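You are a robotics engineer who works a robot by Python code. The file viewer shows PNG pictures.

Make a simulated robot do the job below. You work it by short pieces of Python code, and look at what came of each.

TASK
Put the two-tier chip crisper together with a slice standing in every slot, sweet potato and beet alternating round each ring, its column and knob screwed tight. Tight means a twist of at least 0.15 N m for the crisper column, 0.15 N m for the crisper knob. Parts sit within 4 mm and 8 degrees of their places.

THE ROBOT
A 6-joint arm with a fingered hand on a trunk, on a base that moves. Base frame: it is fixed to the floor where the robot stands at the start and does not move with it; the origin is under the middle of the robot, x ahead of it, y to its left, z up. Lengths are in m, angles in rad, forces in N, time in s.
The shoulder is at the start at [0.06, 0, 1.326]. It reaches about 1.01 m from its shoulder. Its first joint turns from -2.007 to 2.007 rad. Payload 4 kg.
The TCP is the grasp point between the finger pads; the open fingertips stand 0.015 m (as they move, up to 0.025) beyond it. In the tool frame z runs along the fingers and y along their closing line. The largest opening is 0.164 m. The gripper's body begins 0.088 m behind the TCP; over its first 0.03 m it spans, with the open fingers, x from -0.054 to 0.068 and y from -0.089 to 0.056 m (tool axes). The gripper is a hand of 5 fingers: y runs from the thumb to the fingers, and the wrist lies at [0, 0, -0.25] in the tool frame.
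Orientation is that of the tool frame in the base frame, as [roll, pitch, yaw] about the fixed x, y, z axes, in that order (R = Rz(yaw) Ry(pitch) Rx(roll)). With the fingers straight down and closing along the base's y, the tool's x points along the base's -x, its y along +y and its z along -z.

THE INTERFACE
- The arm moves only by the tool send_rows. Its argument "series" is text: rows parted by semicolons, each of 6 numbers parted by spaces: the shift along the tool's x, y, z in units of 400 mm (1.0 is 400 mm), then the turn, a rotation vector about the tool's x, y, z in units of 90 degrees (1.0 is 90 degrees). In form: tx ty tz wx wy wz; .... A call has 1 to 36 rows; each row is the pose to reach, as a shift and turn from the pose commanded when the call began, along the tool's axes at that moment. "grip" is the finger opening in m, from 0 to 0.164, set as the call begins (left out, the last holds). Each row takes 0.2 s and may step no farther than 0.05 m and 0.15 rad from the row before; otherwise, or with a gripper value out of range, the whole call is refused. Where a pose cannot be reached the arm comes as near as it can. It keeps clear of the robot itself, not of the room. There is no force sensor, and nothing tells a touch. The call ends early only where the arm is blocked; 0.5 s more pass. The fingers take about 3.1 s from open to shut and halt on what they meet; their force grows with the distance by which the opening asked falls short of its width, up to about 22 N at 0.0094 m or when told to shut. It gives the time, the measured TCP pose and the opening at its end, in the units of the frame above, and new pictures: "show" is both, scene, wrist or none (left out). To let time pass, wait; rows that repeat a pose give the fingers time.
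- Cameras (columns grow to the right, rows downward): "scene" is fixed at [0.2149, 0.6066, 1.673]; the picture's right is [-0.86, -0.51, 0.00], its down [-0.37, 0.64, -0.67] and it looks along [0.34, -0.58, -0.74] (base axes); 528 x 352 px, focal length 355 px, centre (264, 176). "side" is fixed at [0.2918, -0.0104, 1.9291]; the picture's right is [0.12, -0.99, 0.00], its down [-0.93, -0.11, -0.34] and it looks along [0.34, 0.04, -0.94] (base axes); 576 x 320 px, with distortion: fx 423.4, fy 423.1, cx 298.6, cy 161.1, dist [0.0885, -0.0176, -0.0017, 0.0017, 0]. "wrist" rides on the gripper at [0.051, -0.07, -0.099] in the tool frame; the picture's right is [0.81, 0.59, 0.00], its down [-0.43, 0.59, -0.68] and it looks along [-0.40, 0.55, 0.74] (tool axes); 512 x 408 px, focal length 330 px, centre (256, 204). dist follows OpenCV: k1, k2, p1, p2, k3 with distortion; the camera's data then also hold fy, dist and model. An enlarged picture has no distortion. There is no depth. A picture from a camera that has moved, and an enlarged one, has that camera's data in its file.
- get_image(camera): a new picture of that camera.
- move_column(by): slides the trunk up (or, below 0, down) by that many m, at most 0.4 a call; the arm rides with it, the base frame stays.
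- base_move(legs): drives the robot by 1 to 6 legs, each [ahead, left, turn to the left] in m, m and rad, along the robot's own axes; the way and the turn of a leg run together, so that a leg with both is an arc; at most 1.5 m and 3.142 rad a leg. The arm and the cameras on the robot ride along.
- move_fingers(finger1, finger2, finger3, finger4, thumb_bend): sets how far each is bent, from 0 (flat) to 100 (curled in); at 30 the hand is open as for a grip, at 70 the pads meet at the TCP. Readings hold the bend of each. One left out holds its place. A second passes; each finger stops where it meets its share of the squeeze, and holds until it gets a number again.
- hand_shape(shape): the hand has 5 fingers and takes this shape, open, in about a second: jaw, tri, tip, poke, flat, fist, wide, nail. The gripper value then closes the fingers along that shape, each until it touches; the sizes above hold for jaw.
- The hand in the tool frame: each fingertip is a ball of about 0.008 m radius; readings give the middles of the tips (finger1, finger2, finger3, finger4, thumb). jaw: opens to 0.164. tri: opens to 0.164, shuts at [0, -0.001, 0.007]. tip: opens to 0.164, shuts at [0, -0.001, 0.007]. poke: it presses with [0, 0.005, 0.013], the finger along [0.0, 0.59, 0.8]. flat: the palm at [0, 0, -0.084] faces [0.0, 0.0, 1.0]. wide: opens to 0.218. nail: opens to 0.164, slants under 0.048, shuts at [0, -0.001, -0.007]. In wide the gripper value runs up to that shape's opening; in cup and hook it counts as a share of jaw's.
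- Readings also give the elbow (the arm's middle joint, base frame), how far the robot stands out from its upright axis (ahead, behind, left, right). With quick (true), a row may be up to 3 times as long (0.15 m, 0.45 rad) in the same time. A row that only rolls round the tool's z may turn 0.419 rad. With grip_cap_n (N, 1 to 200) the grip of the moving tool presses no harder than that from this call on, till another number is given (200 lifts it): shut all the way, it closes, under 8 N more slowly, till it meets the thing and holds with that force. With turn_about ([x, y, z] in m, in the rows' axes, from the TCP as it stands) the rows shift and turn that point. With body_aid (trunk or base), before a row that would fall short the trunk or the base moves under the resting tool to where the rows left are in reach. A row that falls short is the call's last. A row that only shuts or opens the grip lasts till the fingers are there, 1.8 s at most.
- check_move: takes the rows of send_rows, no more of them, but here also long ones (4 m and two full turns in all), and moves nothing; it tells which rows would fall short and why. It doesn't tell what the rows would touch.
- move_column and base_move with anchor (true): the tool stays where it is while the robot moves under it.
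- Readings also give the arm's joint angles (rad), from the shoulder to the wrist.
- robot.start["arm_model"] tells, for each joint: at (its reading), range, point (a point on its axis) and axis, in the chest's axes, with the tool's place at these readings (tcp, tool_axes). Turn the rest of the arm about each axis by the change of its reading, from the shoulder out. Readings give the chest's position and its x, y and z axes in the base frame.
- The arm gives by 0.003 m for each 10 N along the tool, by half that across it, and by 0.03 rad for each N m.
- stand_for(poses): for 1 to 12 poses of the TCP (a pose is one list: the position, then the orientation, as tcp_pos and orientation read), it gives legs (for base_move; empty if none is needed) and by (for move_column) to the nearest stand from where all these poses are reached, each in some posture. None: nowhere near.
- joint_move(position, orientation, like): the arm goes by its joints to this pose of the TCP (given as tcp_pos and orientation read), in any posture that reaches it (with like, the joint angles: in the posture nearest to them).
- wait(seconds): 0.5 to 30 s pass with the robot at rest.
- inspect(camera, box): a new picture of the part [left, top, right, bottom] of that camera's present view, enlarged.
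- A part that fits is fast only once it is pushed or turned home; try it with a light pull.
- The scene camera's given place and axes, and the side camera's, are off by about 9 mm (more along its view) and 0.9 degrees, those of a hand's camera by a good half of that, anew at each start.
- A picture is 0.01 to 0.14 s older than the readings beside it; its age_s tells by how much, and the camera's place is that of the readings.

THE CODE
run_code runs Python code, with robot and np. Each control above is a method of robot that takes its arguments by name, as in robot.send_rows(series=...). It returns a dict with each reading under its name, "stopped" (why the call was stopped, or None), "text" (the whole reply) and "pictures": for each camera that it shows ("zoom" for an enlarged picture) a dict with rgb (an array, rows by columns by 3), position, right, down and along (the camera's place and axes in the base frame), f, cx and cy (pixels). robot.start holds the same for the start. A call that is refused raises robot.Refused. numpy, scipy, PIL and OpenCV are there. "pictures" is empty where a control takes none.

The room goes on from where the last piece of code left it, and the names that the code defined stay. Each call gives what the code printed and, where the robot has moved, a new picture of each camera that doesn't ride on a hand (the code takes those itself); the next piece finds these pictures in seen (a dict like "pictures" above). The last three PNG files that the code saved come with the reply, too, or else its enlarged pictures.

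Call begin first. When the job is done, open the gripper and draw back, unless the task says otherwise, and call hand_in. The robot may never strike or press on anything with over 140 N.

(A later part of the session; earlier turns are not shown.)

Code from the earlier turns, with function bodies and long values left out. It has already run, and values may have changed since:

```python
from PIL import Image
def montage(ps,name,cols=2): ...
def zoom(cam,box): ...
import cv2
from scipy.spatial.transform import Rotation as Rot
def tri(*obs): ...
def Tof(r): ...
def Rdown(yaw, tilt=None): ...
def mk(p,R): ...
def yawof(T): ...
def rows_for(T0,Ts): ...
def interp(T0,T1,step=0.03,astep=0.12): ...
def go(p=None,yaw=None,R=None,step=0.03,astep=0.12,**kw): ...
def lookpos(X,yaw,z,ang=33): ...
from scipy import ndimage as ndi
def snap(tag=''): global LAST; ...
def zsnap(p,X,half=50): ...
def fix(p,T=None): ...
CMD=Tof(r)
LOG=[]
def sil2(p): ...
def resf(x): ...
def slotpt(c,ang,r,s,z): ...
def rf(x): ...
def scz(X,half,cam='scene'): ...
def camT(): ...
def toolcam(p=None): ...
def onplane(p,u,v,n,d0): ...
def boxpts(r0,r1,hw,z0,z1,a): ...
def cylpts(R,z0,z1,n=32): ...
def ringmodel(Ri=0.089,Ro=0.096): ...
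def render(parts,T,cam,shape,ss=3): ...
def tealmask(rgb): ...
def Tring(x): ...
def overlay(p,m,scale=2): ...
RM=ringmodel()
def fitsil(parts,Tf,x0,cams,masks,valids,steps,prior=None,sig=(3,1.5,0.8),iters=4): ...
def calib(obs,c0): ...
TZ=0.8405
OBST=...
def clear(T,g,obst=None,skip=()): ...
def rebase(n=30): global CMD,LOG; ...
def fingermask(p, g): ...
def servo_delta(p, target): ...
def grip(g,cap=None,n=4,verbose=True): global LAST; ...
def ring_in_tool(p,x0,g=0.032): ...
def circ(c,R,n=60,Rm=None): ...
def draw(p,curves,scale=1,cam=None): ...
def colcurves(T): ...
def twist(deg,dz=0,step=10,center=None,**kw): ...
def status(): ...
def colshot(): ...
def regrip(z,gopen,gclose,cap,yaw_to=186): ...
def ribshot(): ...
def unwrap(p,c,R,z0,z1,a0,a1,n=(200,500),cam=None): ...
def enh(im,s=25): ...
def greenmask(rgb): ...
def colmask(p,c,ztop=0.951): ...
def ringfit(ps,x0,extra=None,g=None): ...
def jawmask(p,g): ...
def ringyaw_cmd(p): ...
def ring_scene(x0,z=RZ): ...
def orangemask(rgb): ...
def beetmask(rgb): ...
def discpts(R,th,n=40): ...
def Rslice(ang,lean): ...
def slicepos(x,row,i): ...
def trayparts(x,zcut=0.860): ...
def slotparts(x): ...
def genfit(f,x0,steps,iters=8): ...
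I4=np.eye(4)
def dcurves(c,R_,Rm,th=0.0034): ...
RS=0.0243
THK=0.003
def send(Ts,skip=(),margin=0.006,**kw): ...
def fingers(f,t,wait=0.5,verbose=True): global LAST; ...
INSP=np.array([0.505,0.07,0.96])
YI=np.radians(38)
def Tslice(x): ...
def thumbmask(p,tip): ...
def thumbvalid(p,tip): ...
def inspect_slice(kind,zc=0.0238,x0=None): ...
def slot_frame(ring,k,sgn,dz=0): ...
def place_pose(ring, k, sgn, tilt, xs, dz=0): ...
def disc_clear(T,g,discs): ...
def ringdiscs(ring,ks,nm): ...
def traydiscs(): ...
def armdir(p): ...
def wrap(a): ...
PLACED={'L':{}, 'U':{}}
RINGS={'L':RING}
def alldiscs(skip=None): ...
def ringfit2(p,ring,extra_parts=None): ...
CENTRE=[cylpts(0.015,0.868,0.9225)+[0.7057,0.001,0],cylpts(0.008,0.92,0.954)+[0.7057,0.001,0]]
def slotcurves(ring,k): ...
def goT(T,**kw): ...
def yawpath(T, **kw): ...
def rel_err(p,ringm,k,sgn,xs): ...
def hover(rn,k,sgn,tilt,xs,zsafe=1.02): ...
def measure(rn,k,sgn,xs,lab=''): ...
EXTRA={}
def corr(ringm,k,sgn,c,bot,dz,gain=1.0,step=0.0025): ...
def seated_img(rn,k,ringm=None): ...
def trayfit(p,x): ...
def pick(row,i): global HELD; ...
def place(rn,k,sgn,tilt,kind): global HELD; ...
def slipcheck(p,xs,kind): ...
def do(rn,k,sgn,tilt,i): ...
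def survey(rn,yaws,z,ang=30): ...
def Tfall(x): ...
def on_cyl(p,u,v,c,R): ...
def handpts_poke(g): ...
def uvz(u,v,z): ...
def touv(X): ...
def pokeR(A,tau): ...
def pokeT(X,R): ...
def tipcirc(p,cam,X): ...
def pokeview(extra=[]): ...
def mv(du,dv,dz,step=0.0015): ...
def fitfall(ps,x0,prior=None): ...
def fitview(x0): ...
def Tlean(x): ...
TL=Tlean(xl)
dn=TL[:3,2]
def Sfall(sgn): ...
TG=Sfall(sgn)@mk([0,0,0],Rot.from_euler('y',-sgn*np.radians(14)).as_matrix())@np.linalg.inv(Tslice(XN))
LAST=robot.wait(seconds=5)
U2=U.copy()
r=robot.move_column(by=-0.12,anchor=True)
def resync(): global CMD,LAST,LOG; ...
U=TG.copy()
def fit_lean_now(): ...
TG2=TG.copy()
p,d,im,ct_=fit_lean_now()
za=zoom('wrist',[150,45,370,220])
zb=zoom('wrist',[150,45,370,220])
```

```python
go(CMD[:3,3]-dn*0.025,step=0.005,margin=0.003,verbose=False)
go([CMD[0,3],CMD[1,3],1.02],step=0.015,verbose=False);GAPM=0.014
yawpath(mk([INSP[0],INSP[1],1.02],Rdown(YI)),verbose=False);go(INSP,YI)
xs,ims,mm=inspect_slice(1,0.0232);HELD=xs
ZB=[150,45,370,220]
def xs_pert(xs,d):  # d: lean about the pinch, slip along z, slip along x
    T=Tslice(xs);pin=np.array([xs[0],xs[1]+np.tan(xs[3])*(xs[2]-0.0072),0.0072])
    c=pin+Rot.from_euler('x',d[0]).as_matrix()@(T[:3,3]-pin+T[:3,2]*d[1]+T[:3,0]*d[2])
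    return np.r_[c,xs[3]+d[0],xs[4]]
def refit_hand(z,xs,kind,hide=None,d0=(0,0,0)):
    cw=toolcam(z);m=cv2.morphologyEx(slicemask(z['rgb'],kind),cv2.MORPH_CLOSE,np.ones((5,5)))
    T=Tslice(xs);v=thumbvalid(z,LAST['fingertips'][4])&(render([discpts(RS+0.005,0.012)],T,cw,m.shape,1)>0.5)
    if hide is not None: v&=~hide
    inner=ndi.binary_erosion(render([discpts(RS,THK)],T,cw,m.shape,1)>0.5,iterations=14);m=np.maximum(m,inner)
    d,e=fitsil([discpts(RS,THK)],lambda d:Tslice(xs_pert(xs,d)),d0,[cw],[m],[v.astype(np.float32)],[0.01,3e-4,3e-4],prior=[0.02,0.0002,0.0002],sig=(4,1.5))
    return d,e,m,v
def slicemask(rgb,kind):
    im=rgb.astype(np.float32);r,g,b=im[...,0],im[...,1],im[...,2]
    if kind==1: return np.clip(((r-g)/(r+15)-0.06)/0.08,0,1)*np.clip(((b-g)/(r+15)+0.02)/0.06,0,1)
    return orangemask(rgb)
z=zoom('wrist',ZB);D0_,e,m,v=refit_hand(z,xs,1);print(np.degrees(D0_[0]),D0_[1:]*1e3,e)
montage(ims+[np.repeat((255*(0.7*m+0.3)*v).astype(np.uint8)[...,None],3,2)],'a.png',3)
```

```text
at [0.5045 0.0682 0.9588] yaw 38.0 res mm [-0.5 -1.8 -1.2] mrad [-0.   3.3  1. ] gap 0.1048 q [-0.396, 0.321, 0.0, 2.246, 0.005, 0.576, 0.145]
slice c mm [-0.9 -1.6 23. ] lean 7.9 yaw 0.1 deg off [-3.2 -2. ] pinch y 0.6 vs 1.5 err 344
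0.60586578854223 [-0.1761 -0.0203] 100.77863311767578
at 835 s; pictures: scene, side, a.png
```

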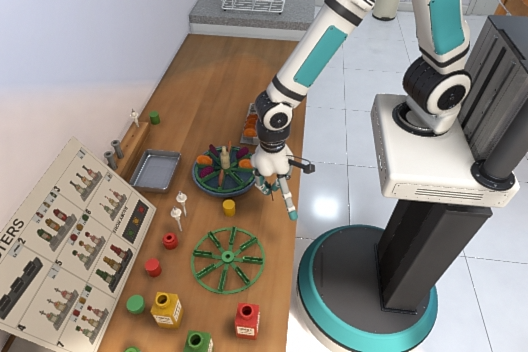

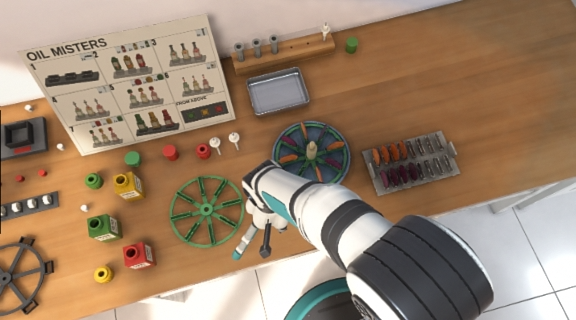

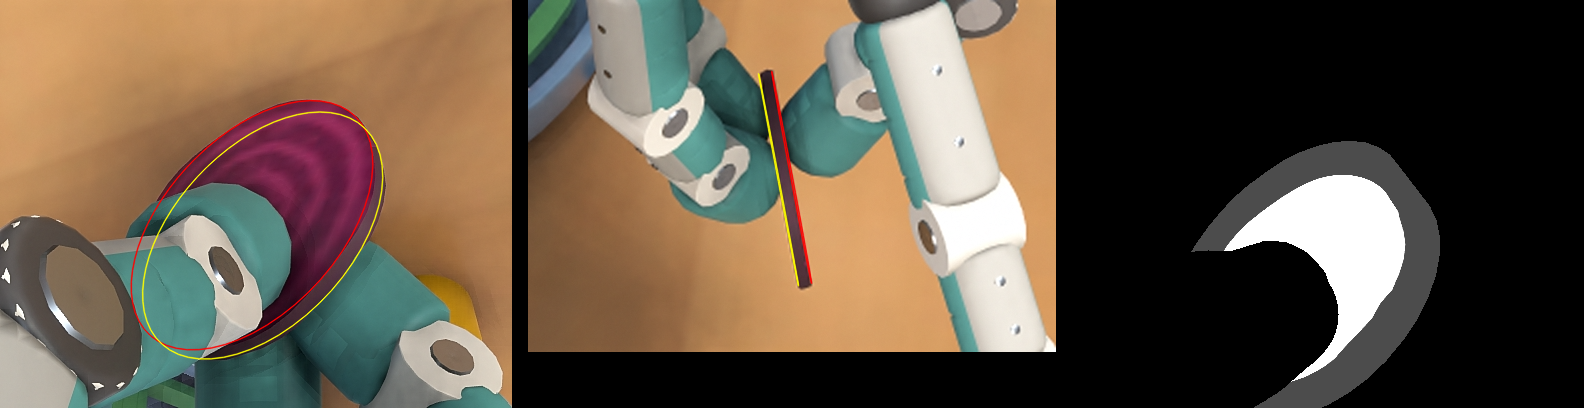

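```python
def discpart(cc,n,R_=RS+0.002,th=0.007): return discpts(R_,th)@np.stack([np.cross(n,[0,0,1.]),n,[0,0,1.]],1).T+cc
def ringvalid(c,ring,xs,rn):
    sh=c['rgb'].shape[:2];v=fingermask(c,0.004)&thumbvalid(c,LAST['fingertips'][4])
    parts=[discpart(cc,n) for cc,n in alldiscs().values() if cc[2]>ring['c'][2]]+CENTRE
    if xs is not None:
        Tw=c['T']@Tslice(xs);parts.append(discpts(RS+0.002,0.007)@Tw[:3,:3].T+Tw[:3,3])
    v&=render(parts,I4,c,sh,1)<0.5
    if rn in EXTRA: v&=EXTRA[rn](c)
    return v
def measure2(rn,k,sgn,xs0,D0,kind,lab='',refit=True,dprev=None):
    p=snap();z=zoom('wrist',ZB);z['T']=p['T'];c=fix(p);cz=fix(z);ring=RINGS[rn]
    same=[discpart(slot_frame(RINGS[r_],j,1)[:3,3],slot_frame(RINGS[r_],j,1)[:3,1]) for r_ in RINGS for j,kd in PLACED[r_].items() if kd==kind]
    hide=render(same,I4,cz,(408,512),1)>0.5 if same else np.zeros((408,512),bool)
    box=render([boxpts(0.0399,0.0918,0.0051,0,0.0171,ring['a']+k*np.pi/4)+ring['c']],I4,cz,(408,512),1)>0.5
    hide&=~ndi.binary_erosion(box,iterations=3)
    if not refit:
        hide|=ndi.binary_dilation(render([boxpts(0.0399,0.0918,0.0051,0,0.0171,ring['a']+k*np.pi/4)+ring['c']],I4,cz,(408,512),1)>0.5,iterations=4)
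    d,e2,m,v2=refit_hand(z,xs0,kind,hide,D0 if dprev is None else dprev)
    xs=xs_pert(xs0,(d if refit else dprev)-D0)
    vs_=[ringvalid(c,ring,xs,rn),ringvalid(cz,ring,xs,rn)]
    x,e=fitsil(RM,Tring,[*ring['c'],ring['a']],[c,cz],[greenmask(c['rgb']),greenmask(cz['rgb'])],[vs_[0].astype(np.float32),0.6*vs_[1].astype(np.float32)],[0.0004,0.0004,0.0006,0.005],prior=[1,1,0.0002,0.002],sig=(3,1.2))
    ringm=dict(c=x[:3],a=x[3]);cc,bot,lean,yw=rel_err(p,ringm,k,sgn,xs)
    print(lab,'ring',np.round(x,4),'| hand dlean %.1f slip %.1f %.1f'%(np.degrees(d[0]-D0[0]),(d[1]-D0[1])*1e3,(d[2]-D0[2])*1e3),'| along %.1f up %.1f across %.1f lean %.1f yaw %.1f'%(cc[0]*1e3,-cc[2]*1e3,bot[1]*1e3,np.degrees(lean),np.degrees(yw)))
    Tw=p['T']@Tslice(xs);im=draw(z,dcurves(Tw[:3,3],RS,Tw[:3,:3],THK)+slotcurves(ringm,k))
    return dict(p=p,z=z,ring=ringm,c=cc,bot=bot,lean=lean,yaw=yw,im=im,d=d,xs=xs,v=vs_,v2=v2,m=m)
hover('L',3,1,11,xs,1.02)
M=measure2('L',3,1,xs,D0_,1,'hover')
g3=lambda a:np.repeat((255*a).astype(np.uint8)[...,None],3,2)
montage([M['im'],g3((0.7*M['m']+0.3)*M['v2']),g3((0.7*greenmask(M['p']['rgb'])+0.3)*M['v'][0]),g3((0.7*greenmask(M['z']['rgb'])+0.3)*M['v'][1])],'a.png',2)
```

```text
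clear ('L6', 0.0149) ('col', 0.0204)
hover ring [0.7064 0.001  0.8589 0.4131] | hand dlean 2.5 slip -0.2 0.5 | along -1.0 up 20.2 across -1.8 lean 2.4 yaw 0.5
at 841 s; pictures: scene, side, a.png
```

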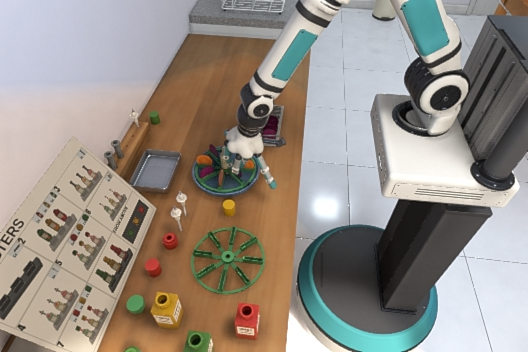

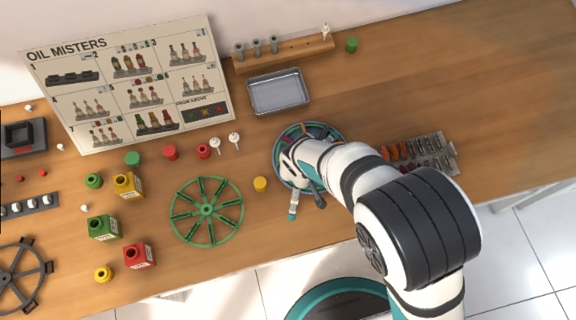

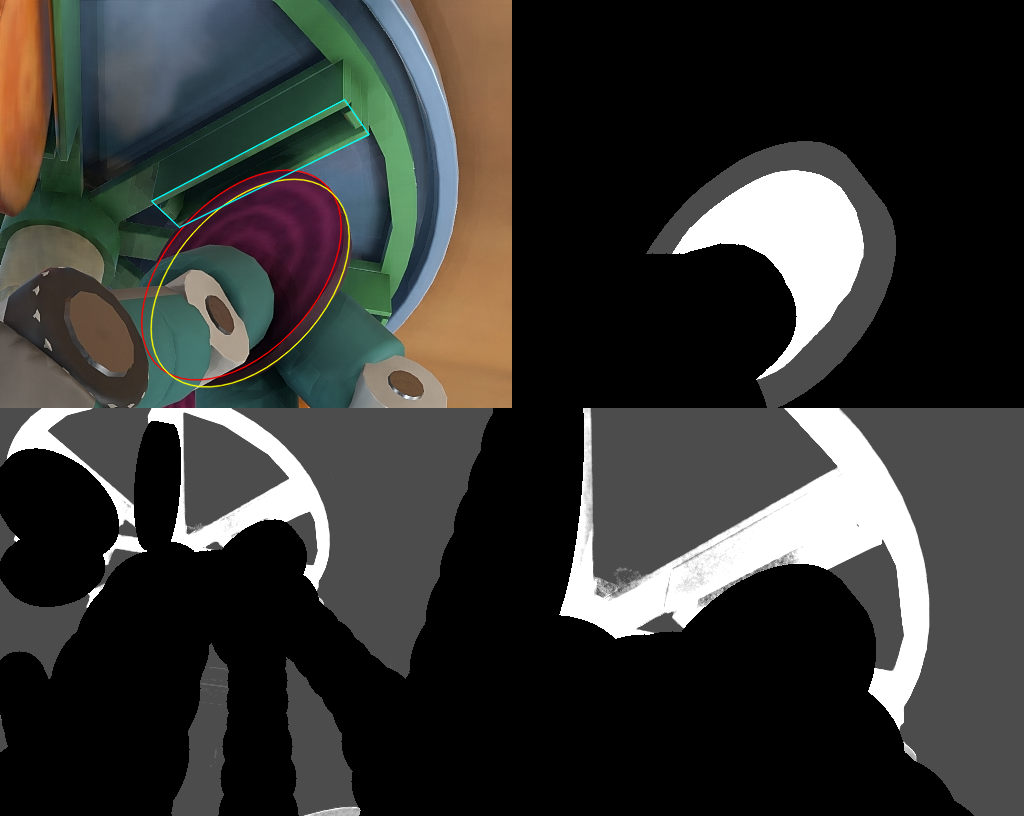

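```python
def correct(M,k,sgn,dz,gain=1.0,rot=True,step=0.0025):
    S=slot_frame(M['ring'],k,sgn);d=-gain*(S[:3,0]*M['c'][0]+S[:3,1]*M['bot'][1])+[0,0,dz]
    T=CMD.copy()
    if rot and (abs(M['lean'])>0.012 or abs(M['yaw'])>0.012):
        Rw=Rot.from_rotvec(-M['lean']*S[:3,0]-M['yaw']*S[:3,2]).as_matrix()
        Tw=CMD@Tslice(M['xs']);piv=Tw[:3,3]+[0,0,-RS]
        T=mk(piv+Rw@(CMD[:3,3]-piv),Rw@CMD[:3,:3])
    T[:3,3]+=d
    assert disc_clear(T,0.014,alldiscs())[1]>0.002
    goT(T,step=step,astep=0.03,verbose=False)
def insert(rn,k,sgn,kind,xs0,D0,M):
    global HELD
    correct(M,k,sgn,-(-M['c'][2]-0.0165))
    for it in range(4):
        M=measure2(rn,k,sgn,xs0,D0,kind,' near',dprev=M['d'])
        if abs(M['bot'][1])<0.0006 and abs(M['c'][0])<0.001 and abs(M['lean'])<0.025: break
        correct(M,k,sgn,0,0.9)
    else:
        if abs(M['bot'][1])>0.001: raise RuntimeError('not aligned')
    M1=M
    correct(M,k,sgn,-0.001,0.5,False);go(CMD[:3,3]+[0,0,-(-M['c'][2]-0.001-0.0085)],step=0.002,verbose=False)
    M=measure2(rn,k,sgn,xs0,D0,kind,' in  ',False,M1['d']);M2=M
    if abs(M['d'][1]-M1['d'][1])>0.002 or abs(M['d'][0]-M1['d'][0])>0.09:
        montage([M1['im'],M['im']],'a.png',2);raise RuntimeError('slice moved in hand')
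    correct(M,k,sgn,-0.001,0.4,False);go(CMD[:3,3]+[0,0,-(-M['c'][2]-0.001+0.002)],step=0.0018,verbose=False)
    M=measure2(rn,k,sgn,xs0,D0,kind,' down',False,M1['d'])
    if abs(M['d'][1]-M1['d'][1])>0.004:
        montage([M1['im'],M2['im'],M['im']],'a.png',3);raise RuntimeError('slice not down')
    fingers(66,65.5,0.5,False);HELD=None;PLACED[rn][k]=kind
    go(CMD[:3,3]+[0,0,0.025],step=0.005,verbose=False)
    p=snap();S=slot_frame(M['ring'],k,1);z=zsnap(p,S[:3,3],90)
    return [M1['im'],M2['im'],draw(z,dcurves(S[:3,3],RS,S[:3,:3],THK)+slotcurves(M['ring'],k))]
ims=insert('L',3,1,1,xs,D0_,M);montage(ims,'a.png',3)
```

```text
near ring [0.7068 0.0005 0.8589 0.4136] | hand dlean -2.7 slip -0.3 0.4 | along 0.5 up 16.7 across 4.9 lean -5.0 yaw -0.8
 near ring [0.7066 0.0012 0.8587 0.4131] | hand dlean -0.7 slip 0.2 1.1 | along 1.4 up 15.7 across -1.4 lean 1.9 yaw 0.3
 near ring [0.7061 0.0008 0.8592 0.4121] | hand dlean -0.7 slip 0.2 1.2 | along -0.4 up 15.1 across -1.1 lean 0.3 yaw 0.0
 near ring [0.7058 0.0005 0.8587 0.4123] | hand dlean -0.8 slip 0.3 1.2 | along -0.4 up 15.0 across 0.3 lean 0.3 yaw -0.0
 in   ring [0.7066 0.0016 0.8598 0.4129] | hand dlean -2.4 slip 0.1 1.1 | along 0.2 up 9.4 across 0.4 lean 0.3 yaw 0.0
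 down ring [0.7058 0.001  0.8579 0.4139] | hand dlean 1.6 slip -1.7 1.2 | along -0.2 up -2.4 across 0.0 lean 0.3 yaw 0.0
at 854 s; pictures: scene, side, a.png
```

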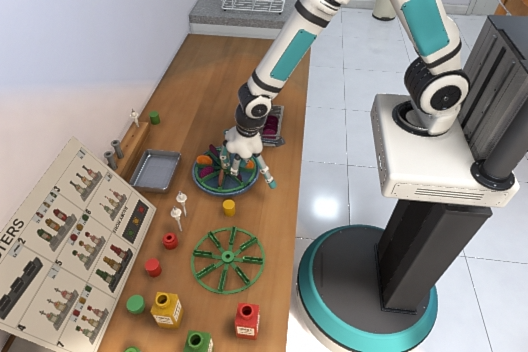

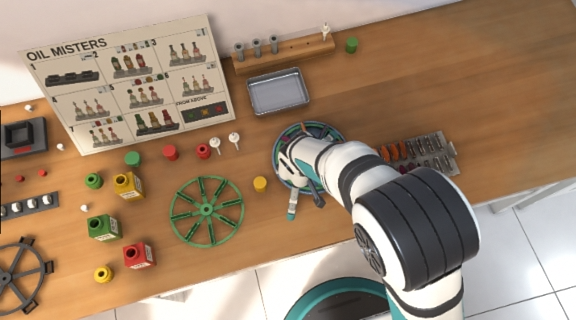

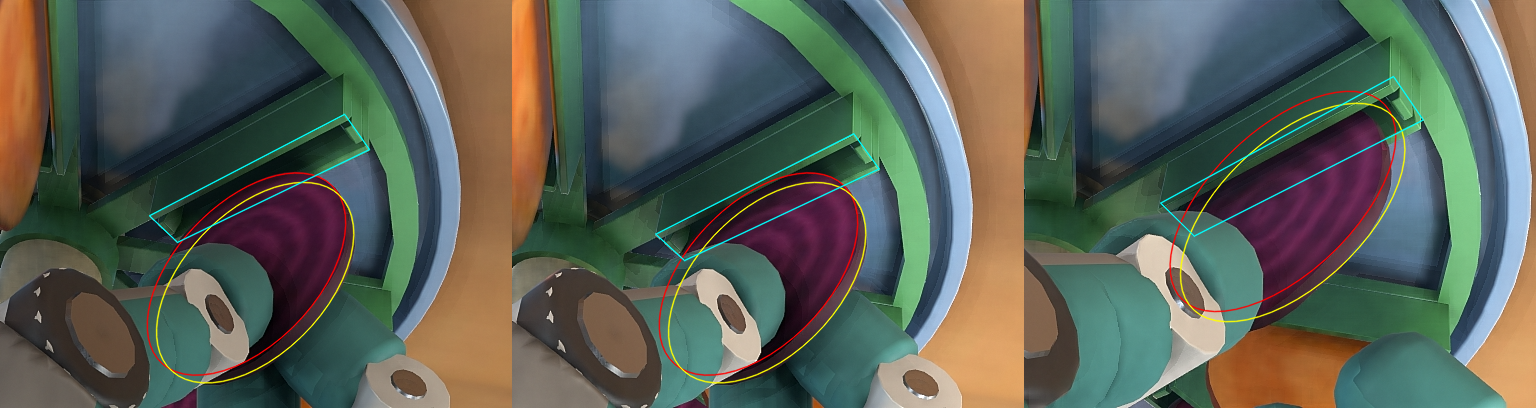

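```python
go([CMD[0,3],CMD[1,3],1.02],verbose=False)
robot.send_rows(series='0 0 0 0 0 0',grip=0.14);LAST=robot.wait(seconds=3);GAPM=0.14
def survey(rn,yaws,z,ang=30,half=150):
    res=[]
    for yd in yaws:
        y=np.radians(yd);yawpath(mk(lookpos(RINGS[rn]['c']+[0,0,0.02],y,z,ang),Rdown(y)),verbose=False)
        p=snap();zz=zsnap(p,RINGS[rn]['c']+[0,0,0.012],half);res.append((p,zz))
    return res
def analyse(rn,sv,extra_hide=None):
    ring=RINGS[rn];cams=[fix(zz) for p,zz in sv];rings=[]
    for c in cams:
        parts=[discpart(cc,n,RS+0.004) for cc,n in alldiscs().values() if cc[2]>ring['c'][2]]+CENTRE
        v=fingermask(c,0.14)&(render(parts,I4,c,(408,512),1)<0.5)
        if rn in EXTRA: v&=EXTRA[rn](c)
        x,e=fitsil(RM,Tring,[*ring['c'],ring['a']],[c],[greenmask(c['rgb'])],[v.astype(np.float32)],[0.0004,0.0004,0.0006,0.005],prior=[1,1,0.0002,0.002],sig=(2,1.2));rings.append(dict(c=x[:3],a=x[3]));print(np.round(x,4))
    res={};cvs=[[] for c in cams]
    P=discpts(RS,THK);P[:,2]=np.minimum(P[:,2],0.007)
    for k,kind in sorted(PLACED[rn].items()):
        S=[slot_frame(r_,k,1) for r_ in rings];ms=[slicemask(c['rgb'],kind) for c in cams];vv=[]
        for c,r_,S_ in zip(cams,rings,S):
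            oth=[discpart(slot_frame(RINGS[q],j,1)[:3,3],slot_frame(RINGS[q],j,1)[:3,1],RS+0.003) for q in RINGS for j in PLACED[q] if (q,j)!=(rn,k) and (q==rn or PLACED[q][j]==kind)]
            bx=boxpts(0.038,0.094,0.0055,0,0.0215,r_['a']+k*np.pi/4)+r_['c']
            v=(render([discpts(RS+0.006,0.012)],S_,c,(408,512),1)>0.5)&(render(oth+CENTRE,I4,c,(408,512),1)<0.5)&fingermask(c,0.14)
            Pu=discpts(RS+0.006,0.012);Pu[:,2]=np.minimum(Pu[:,2],0.0);v&=render([Pu],S_,c,(408,512),1)>0.5
            v&=render([bx],I4,c,(408,512),1)<0.5
            vv.append(v.astype(np.float32))
        Tx=lambda x:mk([x[0],x[1],x[2]],Rot.from_euler('x',x[3]).as_matrix())
        x=np.zeros(4)
        for sg in (3,1.2):
            f=lambda x:np.concatenate([cv2.GaussianBlur((render([discpts(RS,THK)],S_@Tx(x),c,(408,512),2)-m)*v,(0,0),sg).ravel() for c,S_,m,v in zip(cams,S,ms,vv)]+[[x[1]/0.0003]])
            x=genfit(f,x,[4e-4,3e-4,4e-4,0.015],4)
        res[k]=x;print(rn,k,'SB'[kind],'radial %.1f across %.1f up %.1f lean %.1f'%(x[0]*1e3,x[1]*1e3,-x[2]*1e3,np.degrees(x[3])))
        for i,S_ in enumerate(S):
            T=S_@Tx(x);cvs[i]+=dcurves(T[:3,3],RS,T[:3,:3],THK)[:1]
    return res,rings,[draw(c,cv,1.5,c) for c,cv in zip(cams,cvs)]
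sv=survey('L',[-70,15,80,150],1.02)
res,rings,ims=analyse('L',sv);montage(ims,'a.png',2)
```

```text
[0.7067 0.0021 0.8592 0.4129]
[0.7061 0.0012 0.8592 0.4132]
[0.7057 0.0005 0.8586 0.4117]
[0.7067 0.0012 0.8593 0.4133]
L 0 S radial -0.8 across -0.1 up -1.1 lean 0.9
L 1 B radial 1.7 across -0.2 up -0.4 lean -0.5
L 2 S radial -1.9 across -0.1 up -1.4 lean 0.4
L 3 B radial -2.1 across -0.1 up 0.1 lean -0.2
L 4 S radial 0.9 across -0.4 up -2.0 lean -2.0
L 5 B radial -0.4 across 0.1 up -0.1 lean -0.5
L 6 S radial 1.1 across 0.2 up -1.6 lean -0.9
L 7 B radial -2.1 across 0.2 up -0.1 lean -0.2
at 873 s; pictures: scene, side, a.png
```

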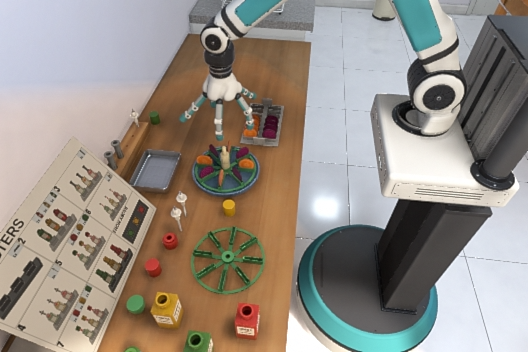

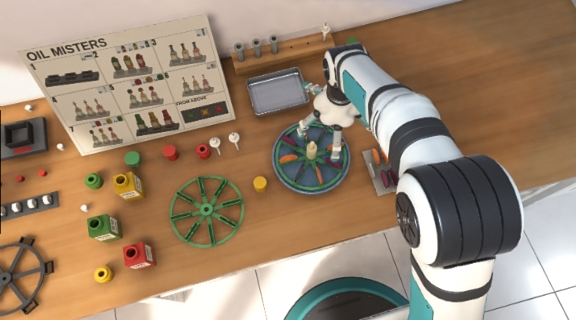

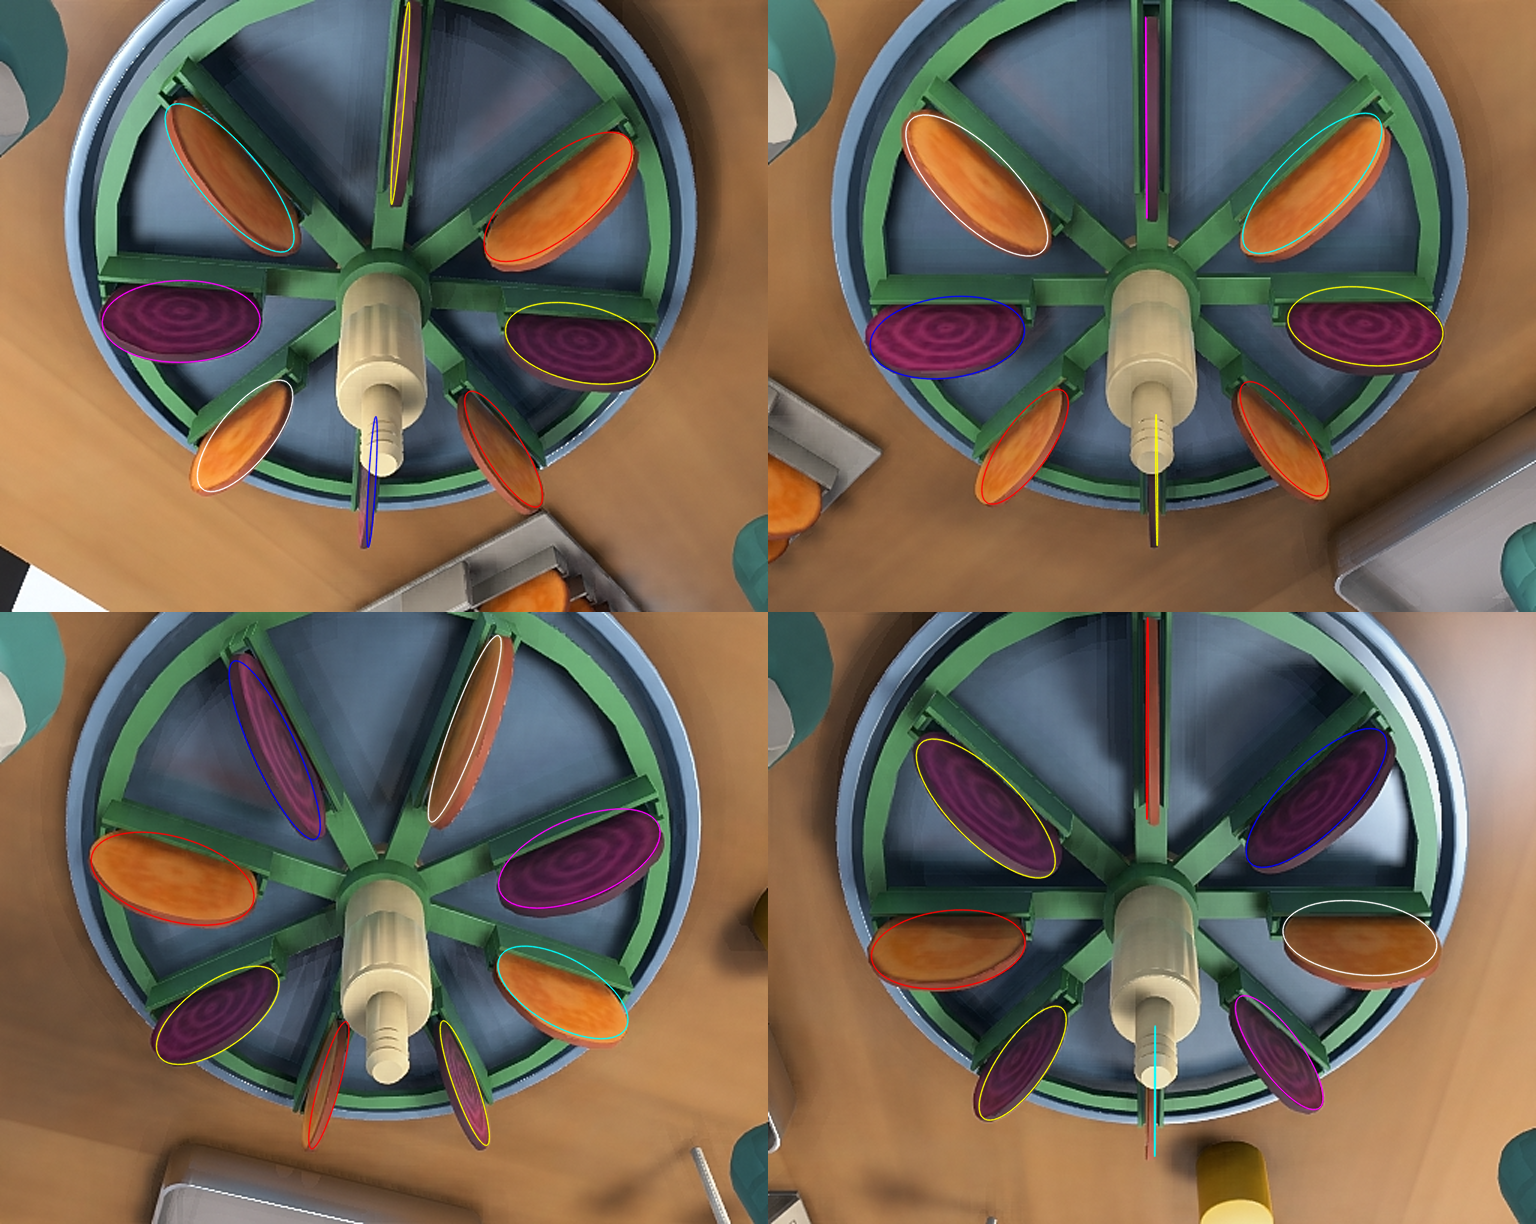

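```python
RING=RINGS['L']=dict(c=np.array([0.7063,0.0012,0.8591]),a=0.4128)
del OBST['ring1']
R1=np.array([0.5273,0.2534,TZ]);A1=0.4015;yaw1=A1+np.pi/8-np.pi/4
print(clear(mk(R1+[0,0,0.0185],Rdown(yaw1)),0.038))
go([CMD[0,3],CMD[1,3],1.03],verbose=False)
yawpath(mk([0.55,0.12,1.03],Rdown(yaw1)),verbose=False)
robot.hand_shape(shape='tri');grip(0.038,n=16);GAPM=0.038
go(R1+[0,0,0.19],verbose=False);go(R1+[0,0,0.08],step=0.02,verbose=False);go(R1+[0,0,0.04],step=0.01)
p=snap();x,e=ringfit([p],[*R1,A1],g=0.038);print(x,e,'ring in tool',np.linalg.inv(p['T'])@np.r_[x[:3],1])
d_=np.r_[x[:2],x[2]+0.0187]-p['T'][:3,3];print(d_)
go(CMD[:3,3]+[d_[0],d_[1],-0.004],step=0.003,verbose=False);go(CMD[:3,3]+[0,0,d_[2]+0.004],step=0.004)
p=snap();x,e=ringfit([p],[*R1,A1],g=0.038);print(x,e,'ring in tool',np.linalg.inv(p['T'])@np.r_[x[:3],1],LAST['fingertips'])
montage([p,scz(R1+[0,0,0.02],55)],'a.png',2)
```

```text
('chili', 0.0358)
gap 0.0379 [[0.0163, 0.0222, 0.007], [-0.0164, 0.0217, 0.0079], [-0.0001, -0.0269, 0.0054]]
at [0.5266 0.2531 0.8807] yaw 0.5 res mm [-0.7 -0.3  0.2] mrad [3.  2.6 4.4] gap 0.0379 q [-0.593, 0.796, 0.0, 1.681, 0.009, 0.665, 0.991]
[0.5269 0.2528 0.8416 0.4016] 2164.20654296875 ring in tool [-0.0002 -0.0003  0.0391  1.    ]
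[-0.0004 -0.0001 -0.0204]
at [0.5268 0.2518 0.8601] yaw 0.5 res mm [-0.1 -1.5  0. ] mrad [3.  2.6 4.4] gap 0.0378 q [-0.593, 0.836, 0.0, 1.67, 0.007, 0.634, 0.993]
[0.5279 0.252  0.8406 0.4064] 1759.208740234375 ring in tool [0.0001 0.0007 0.0194 1.    ] [[0.1131, -0.0371, -0.0107], [0.0163, 0.0222, 0.007], [-0.0157, 0.0217, 0.0068], [-0.113, -0.0367, -0.011], [-0.0001, -0.0269, 0.0054]]
at 892 s; pictures: scene, side, a.png
```

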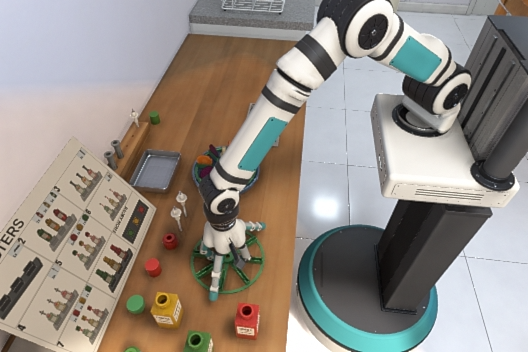

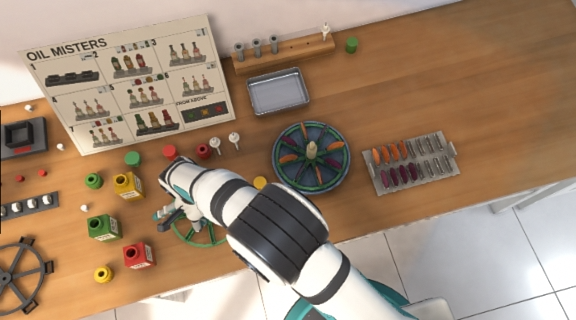

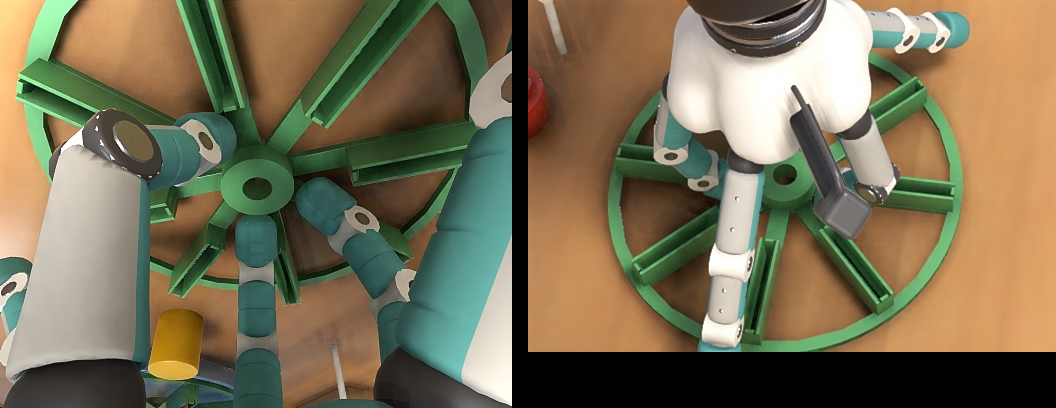

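```python
go(CMD[:3,3]+[0.0003,0,-0.0012],verbose=False)
grip(0.02,14,n=6)
go(CMD[:3,3]+[0,0,0.015],step=0.004)
p=snap();xr,e,Tr,im2=ring_in_tool(p,[0,0,0.018,np.pi/8,0,0]);print(xr,e,LAST['finger_gap'])
Image.fromarray(im2).save('a.png')
```

```text
gap 0.0288 [[0.0118, 0.0156, 0.0059], [-0.0123, 0.0169, 0.0063], [-0.001, -0.0195, 0.0062]]
at [0.526  0.2534 0.8747] yaw 0.5 res mm [-1.2  0.1  0.8] mrad [3.  2.6 4.4] gap 0.0288 q [-0.593, 0.806, 0.0, 1.677, 0.009, 0.654, 0.991]
[ 0.     -0.0007  0.0178  0.404  -0.0043  0.0069] 2077.5771484375 0.0288
at 897 s; pictures: scene, side, a.png
```

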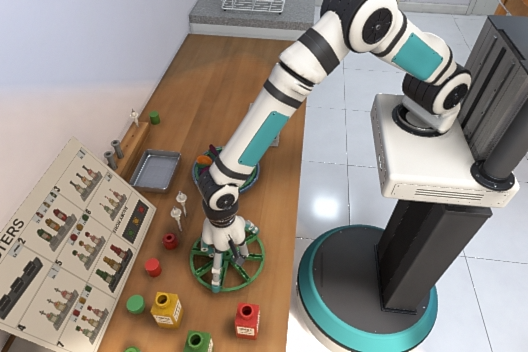

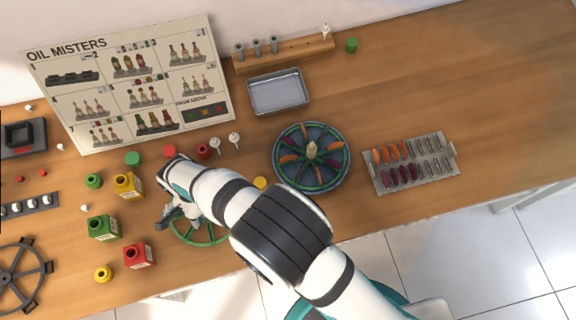

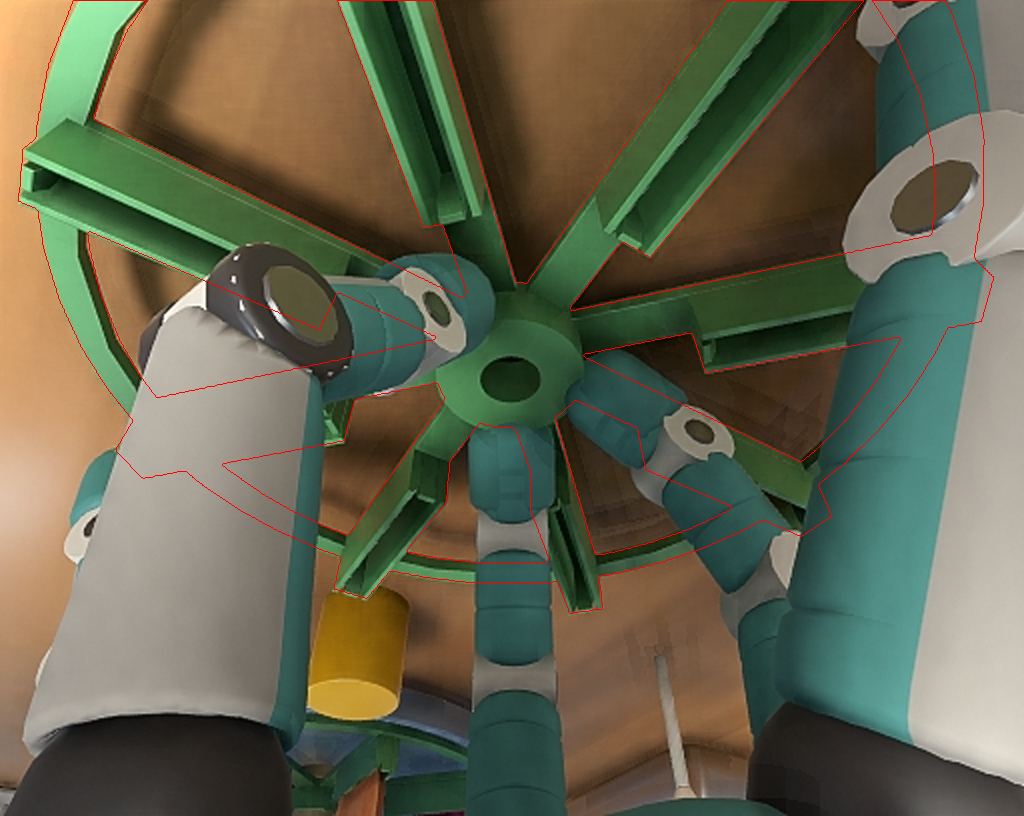

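```python
cams=[fix(zz) for p,zz in sv]
ctop,e=tri((cams[0],383.5/1.5,462.5/1.5),(cams[1],384.5/1.5,460.5/1.5),(cams[2],388.5/1.5,457.5/1.5),(cams[3],389.5/1.5,463.5/1.5));print(ctop,e)
CX=ctop[:2].copy()
RT=Tr.copy()
go([CMD[0,3],CMD[1,3],1.005],step=0.012,verbose=False)
go([0.60,0.10,1.005],step=0.018,verbose=False)
Ry=Rdown(yaw1+0.0);off=Ry@RT[:3,3]
go([CX[0]-off[0],CX[1]-off[1],1.005],step=0.018,skip=('col',),verbose=False)
go([CX[0]-off[0],CX[1]-off[1],0.958-off[2]],step=0.008,skip=('col',))
p=snap();Wr=p['T']@RT;print('ring world',Wr[:3,3],np.degrees(np.arctan2(Wr[1,0],Wr[0,0]))%45)
z1=zoom('wrist',[190,85,330,197]);z1['T']=p['T']
im=draw(z1,[circ([*CX,0.9213],0.013),circ([*CX,0.9213],0.00575),circ([Wr[0,3],Wr[1,3],0.9213],0.013),circ((Wr@[0,0,0.012,1])[:3],0.0066)],2)
Image.fromarray(im).save('a.png');montage([p,scz(np.r_[CX,0.94],50)],'b.png',2)
```

```text
[0.7056 0.0008 0.9514] [0.00048633874027940234, 0.00038557494733401263, 0.0007131336561198467, 0.0005096804433984716]
at [0.7074 0.0016 0.9757] yaw 0.5 res mm [ 1.1  0.8 -0.1] mrad [-6.  -0.7  2.4] gap 0.0287 q [-0.024, 0.541, 0.0, 1.826, -0.005, 0.777, 0.433]
ring world [0.7065 0.001  0.9582] 23.80626548430861
at 906 s; pictures: scene, side, a.png, b.png
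```

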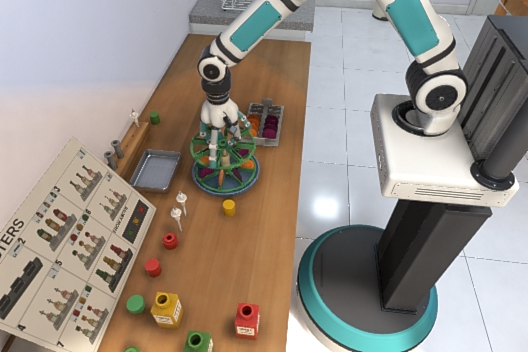

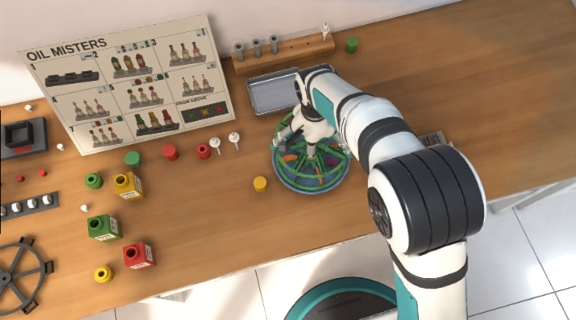

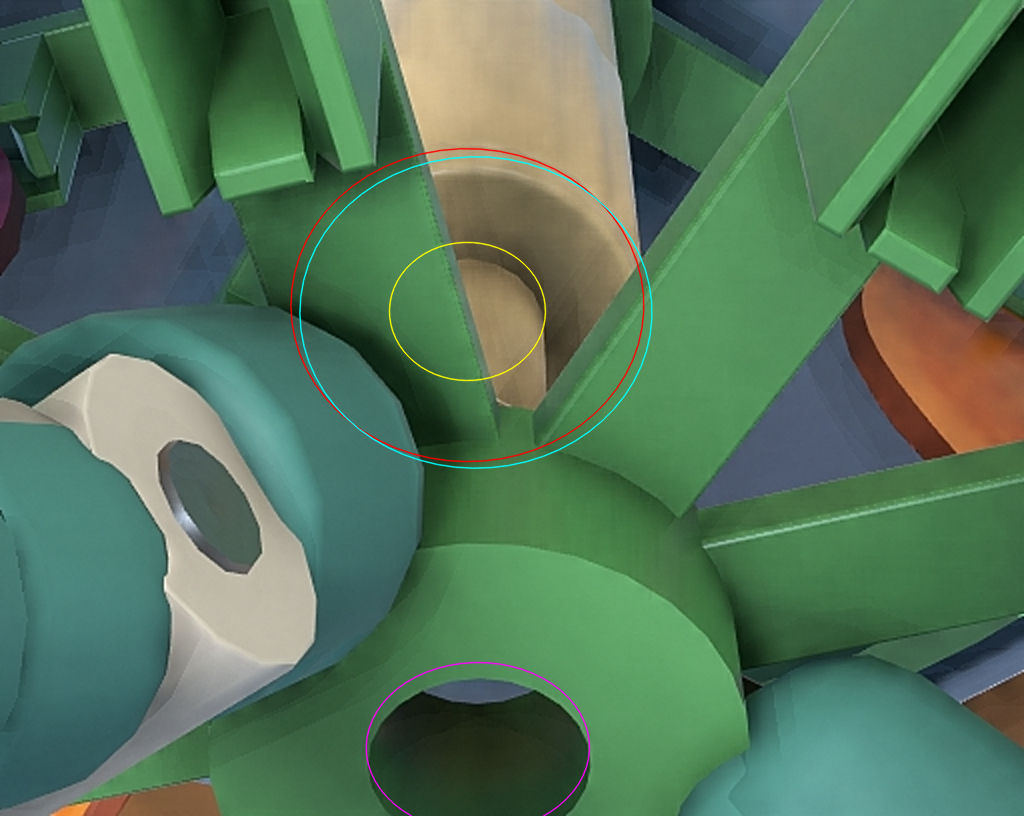

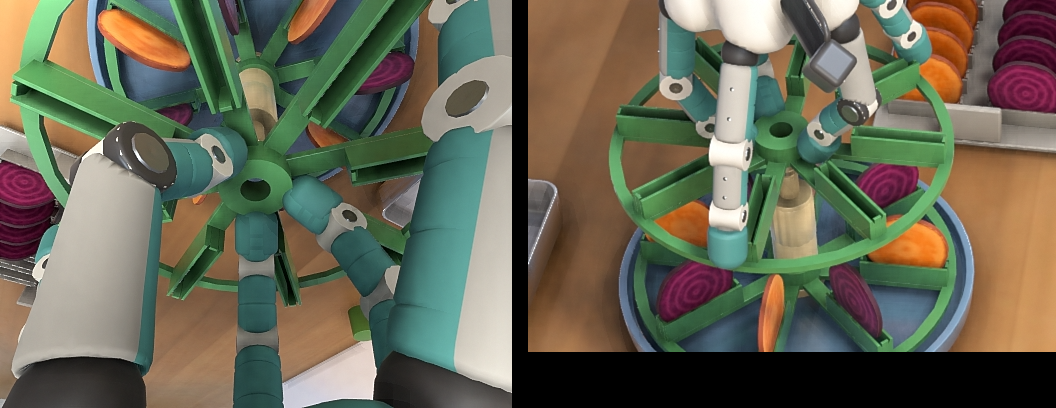

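```python
c=fix(p);fw=c['along']*[1,1,0];fw/=np.linalg.norm(fw)
go(CMD[:3,3]-0.0008*c['right']+0.0004*fw+[0,0,-0.002],skip=('col',),verbose=False)
go(CMD[:3,3]+[0,0,-0.018],step=0.003,skip=('col','colb'))
p=snap();montage([p,scz(np.r_[CX,0.94],50)],'a.png',2)
```

```text
at [0.7042 0.0006 0.9564] yaw 0.5 res mm [-1.9  0.7  0.6] mrad [-6.   1.5  2.4] gap 0.0287 q [-0.023, 0.576, 0.0, 1.831, -0.003, 0.737, 0.431]
at 909 s; pictures: scene, side, a.png
```

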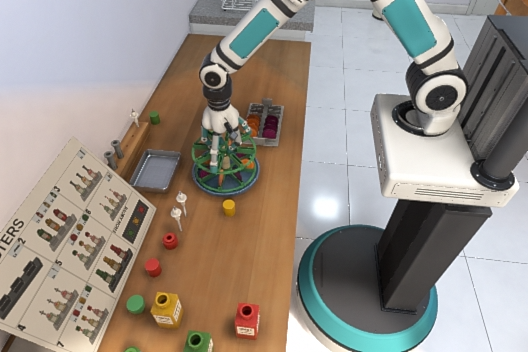

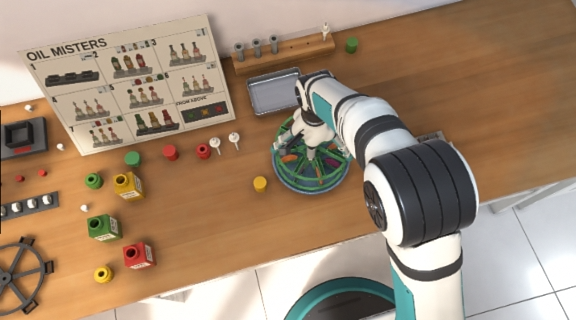

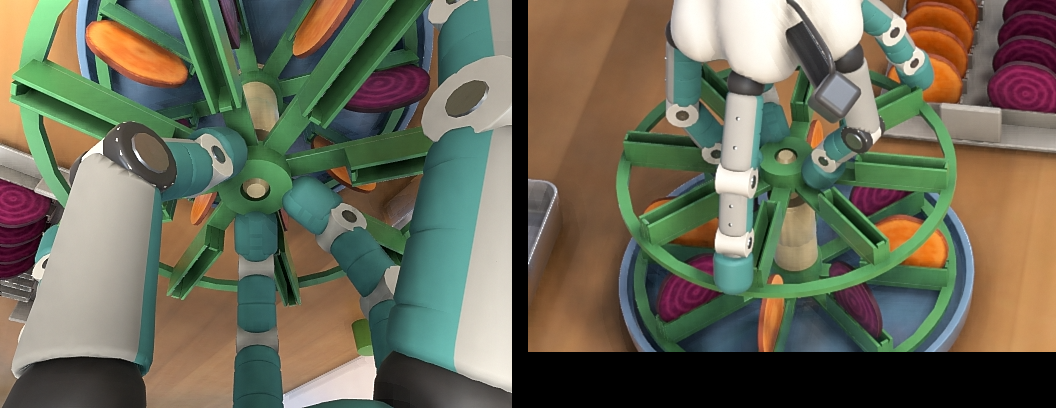

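```python
go([CMD[0,3],CMD[1,3],0.9382],step=0.003,skip=('col','colb'),margin=0.0)
p0=snap()
grip(0.037,n=5)
go(CMD[:3,3]+[0,0,0.03],step=0.005,skip=('col','colb'),verbose=False)
go(CMD[:3,3]+[0,0,0.07],grip=0.14,verbose=False,skip=('col',));LAST=robot.wait(seconds=2);GAPM=0.14
RINGS['U']=dict(c=np.r_[CX,0.9217],a=0.4128)
def hide_lower(c):
    sh=c['rgb'].shape[:2];L=RINGS['L'];Uu=RINGS['U']
    lo=render(RM,Tring([*L['c'],L['a']]),c,sh,1)>0.5
    n=int(max(2,c['f']*0.0015/0.2))
    return ~ndi.binary_dilation(lo,iterations=n)
EXTRA['U']=hide_lower
CENTRE=[cylpts(0.015,0.868,0.920)+np.r_[CX,0],cylpts(0.008,0.93,0.954)+np.r_[CX,0]]
svU=survey('U',[0,90,150],1.06)
for p,zz in svU:
    c=fix(zz);v=fingermask(c,0.14)&hide_lower(c)&(render(CENTRE[1:],I4,c,(408,512),1)<0.5)
    x,e=fitsil(RM,Tring,[*RINGS['U']['c'],0.4128,0,0],[c],[greenmask(c['rgb'])],[v.astype(np.float32)],[0.0004,0.0004,0.0006,0.005,0.006,0.006]);print(x,e)
montage([p0]+[zz for p,zz in svU],'a.png',2)
```

```text
at [0.7053 0.0008 0.9433] yaw 0.5 res mm [-0.8  0.9  5.1] mrad [-4.  -0.6  2.4] gap 0.0287 q [-0.023, 0.604, 0.0, 1.827, -0.003, 0.709, 0.429]
gap 0.036 [[0.0131, 0.0176, 0.005], [-0.0125, 0.0183, 0.0051], [-0.0005, -0.0254, 0.0059]]
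[0.706  0.0012 0.9254 0.4053 0.0035 0.0024] 439.5023193359375
[ 0.7062  0.0003  0.9246  0.4064 -0.0013  0.0032] 402.7568054199219
[ 0.7071  0.0003  0.9241  0.4065 -0.0011 -0.0023] 608.044921875
at 926 s; pictures: scene, side, a.png
```

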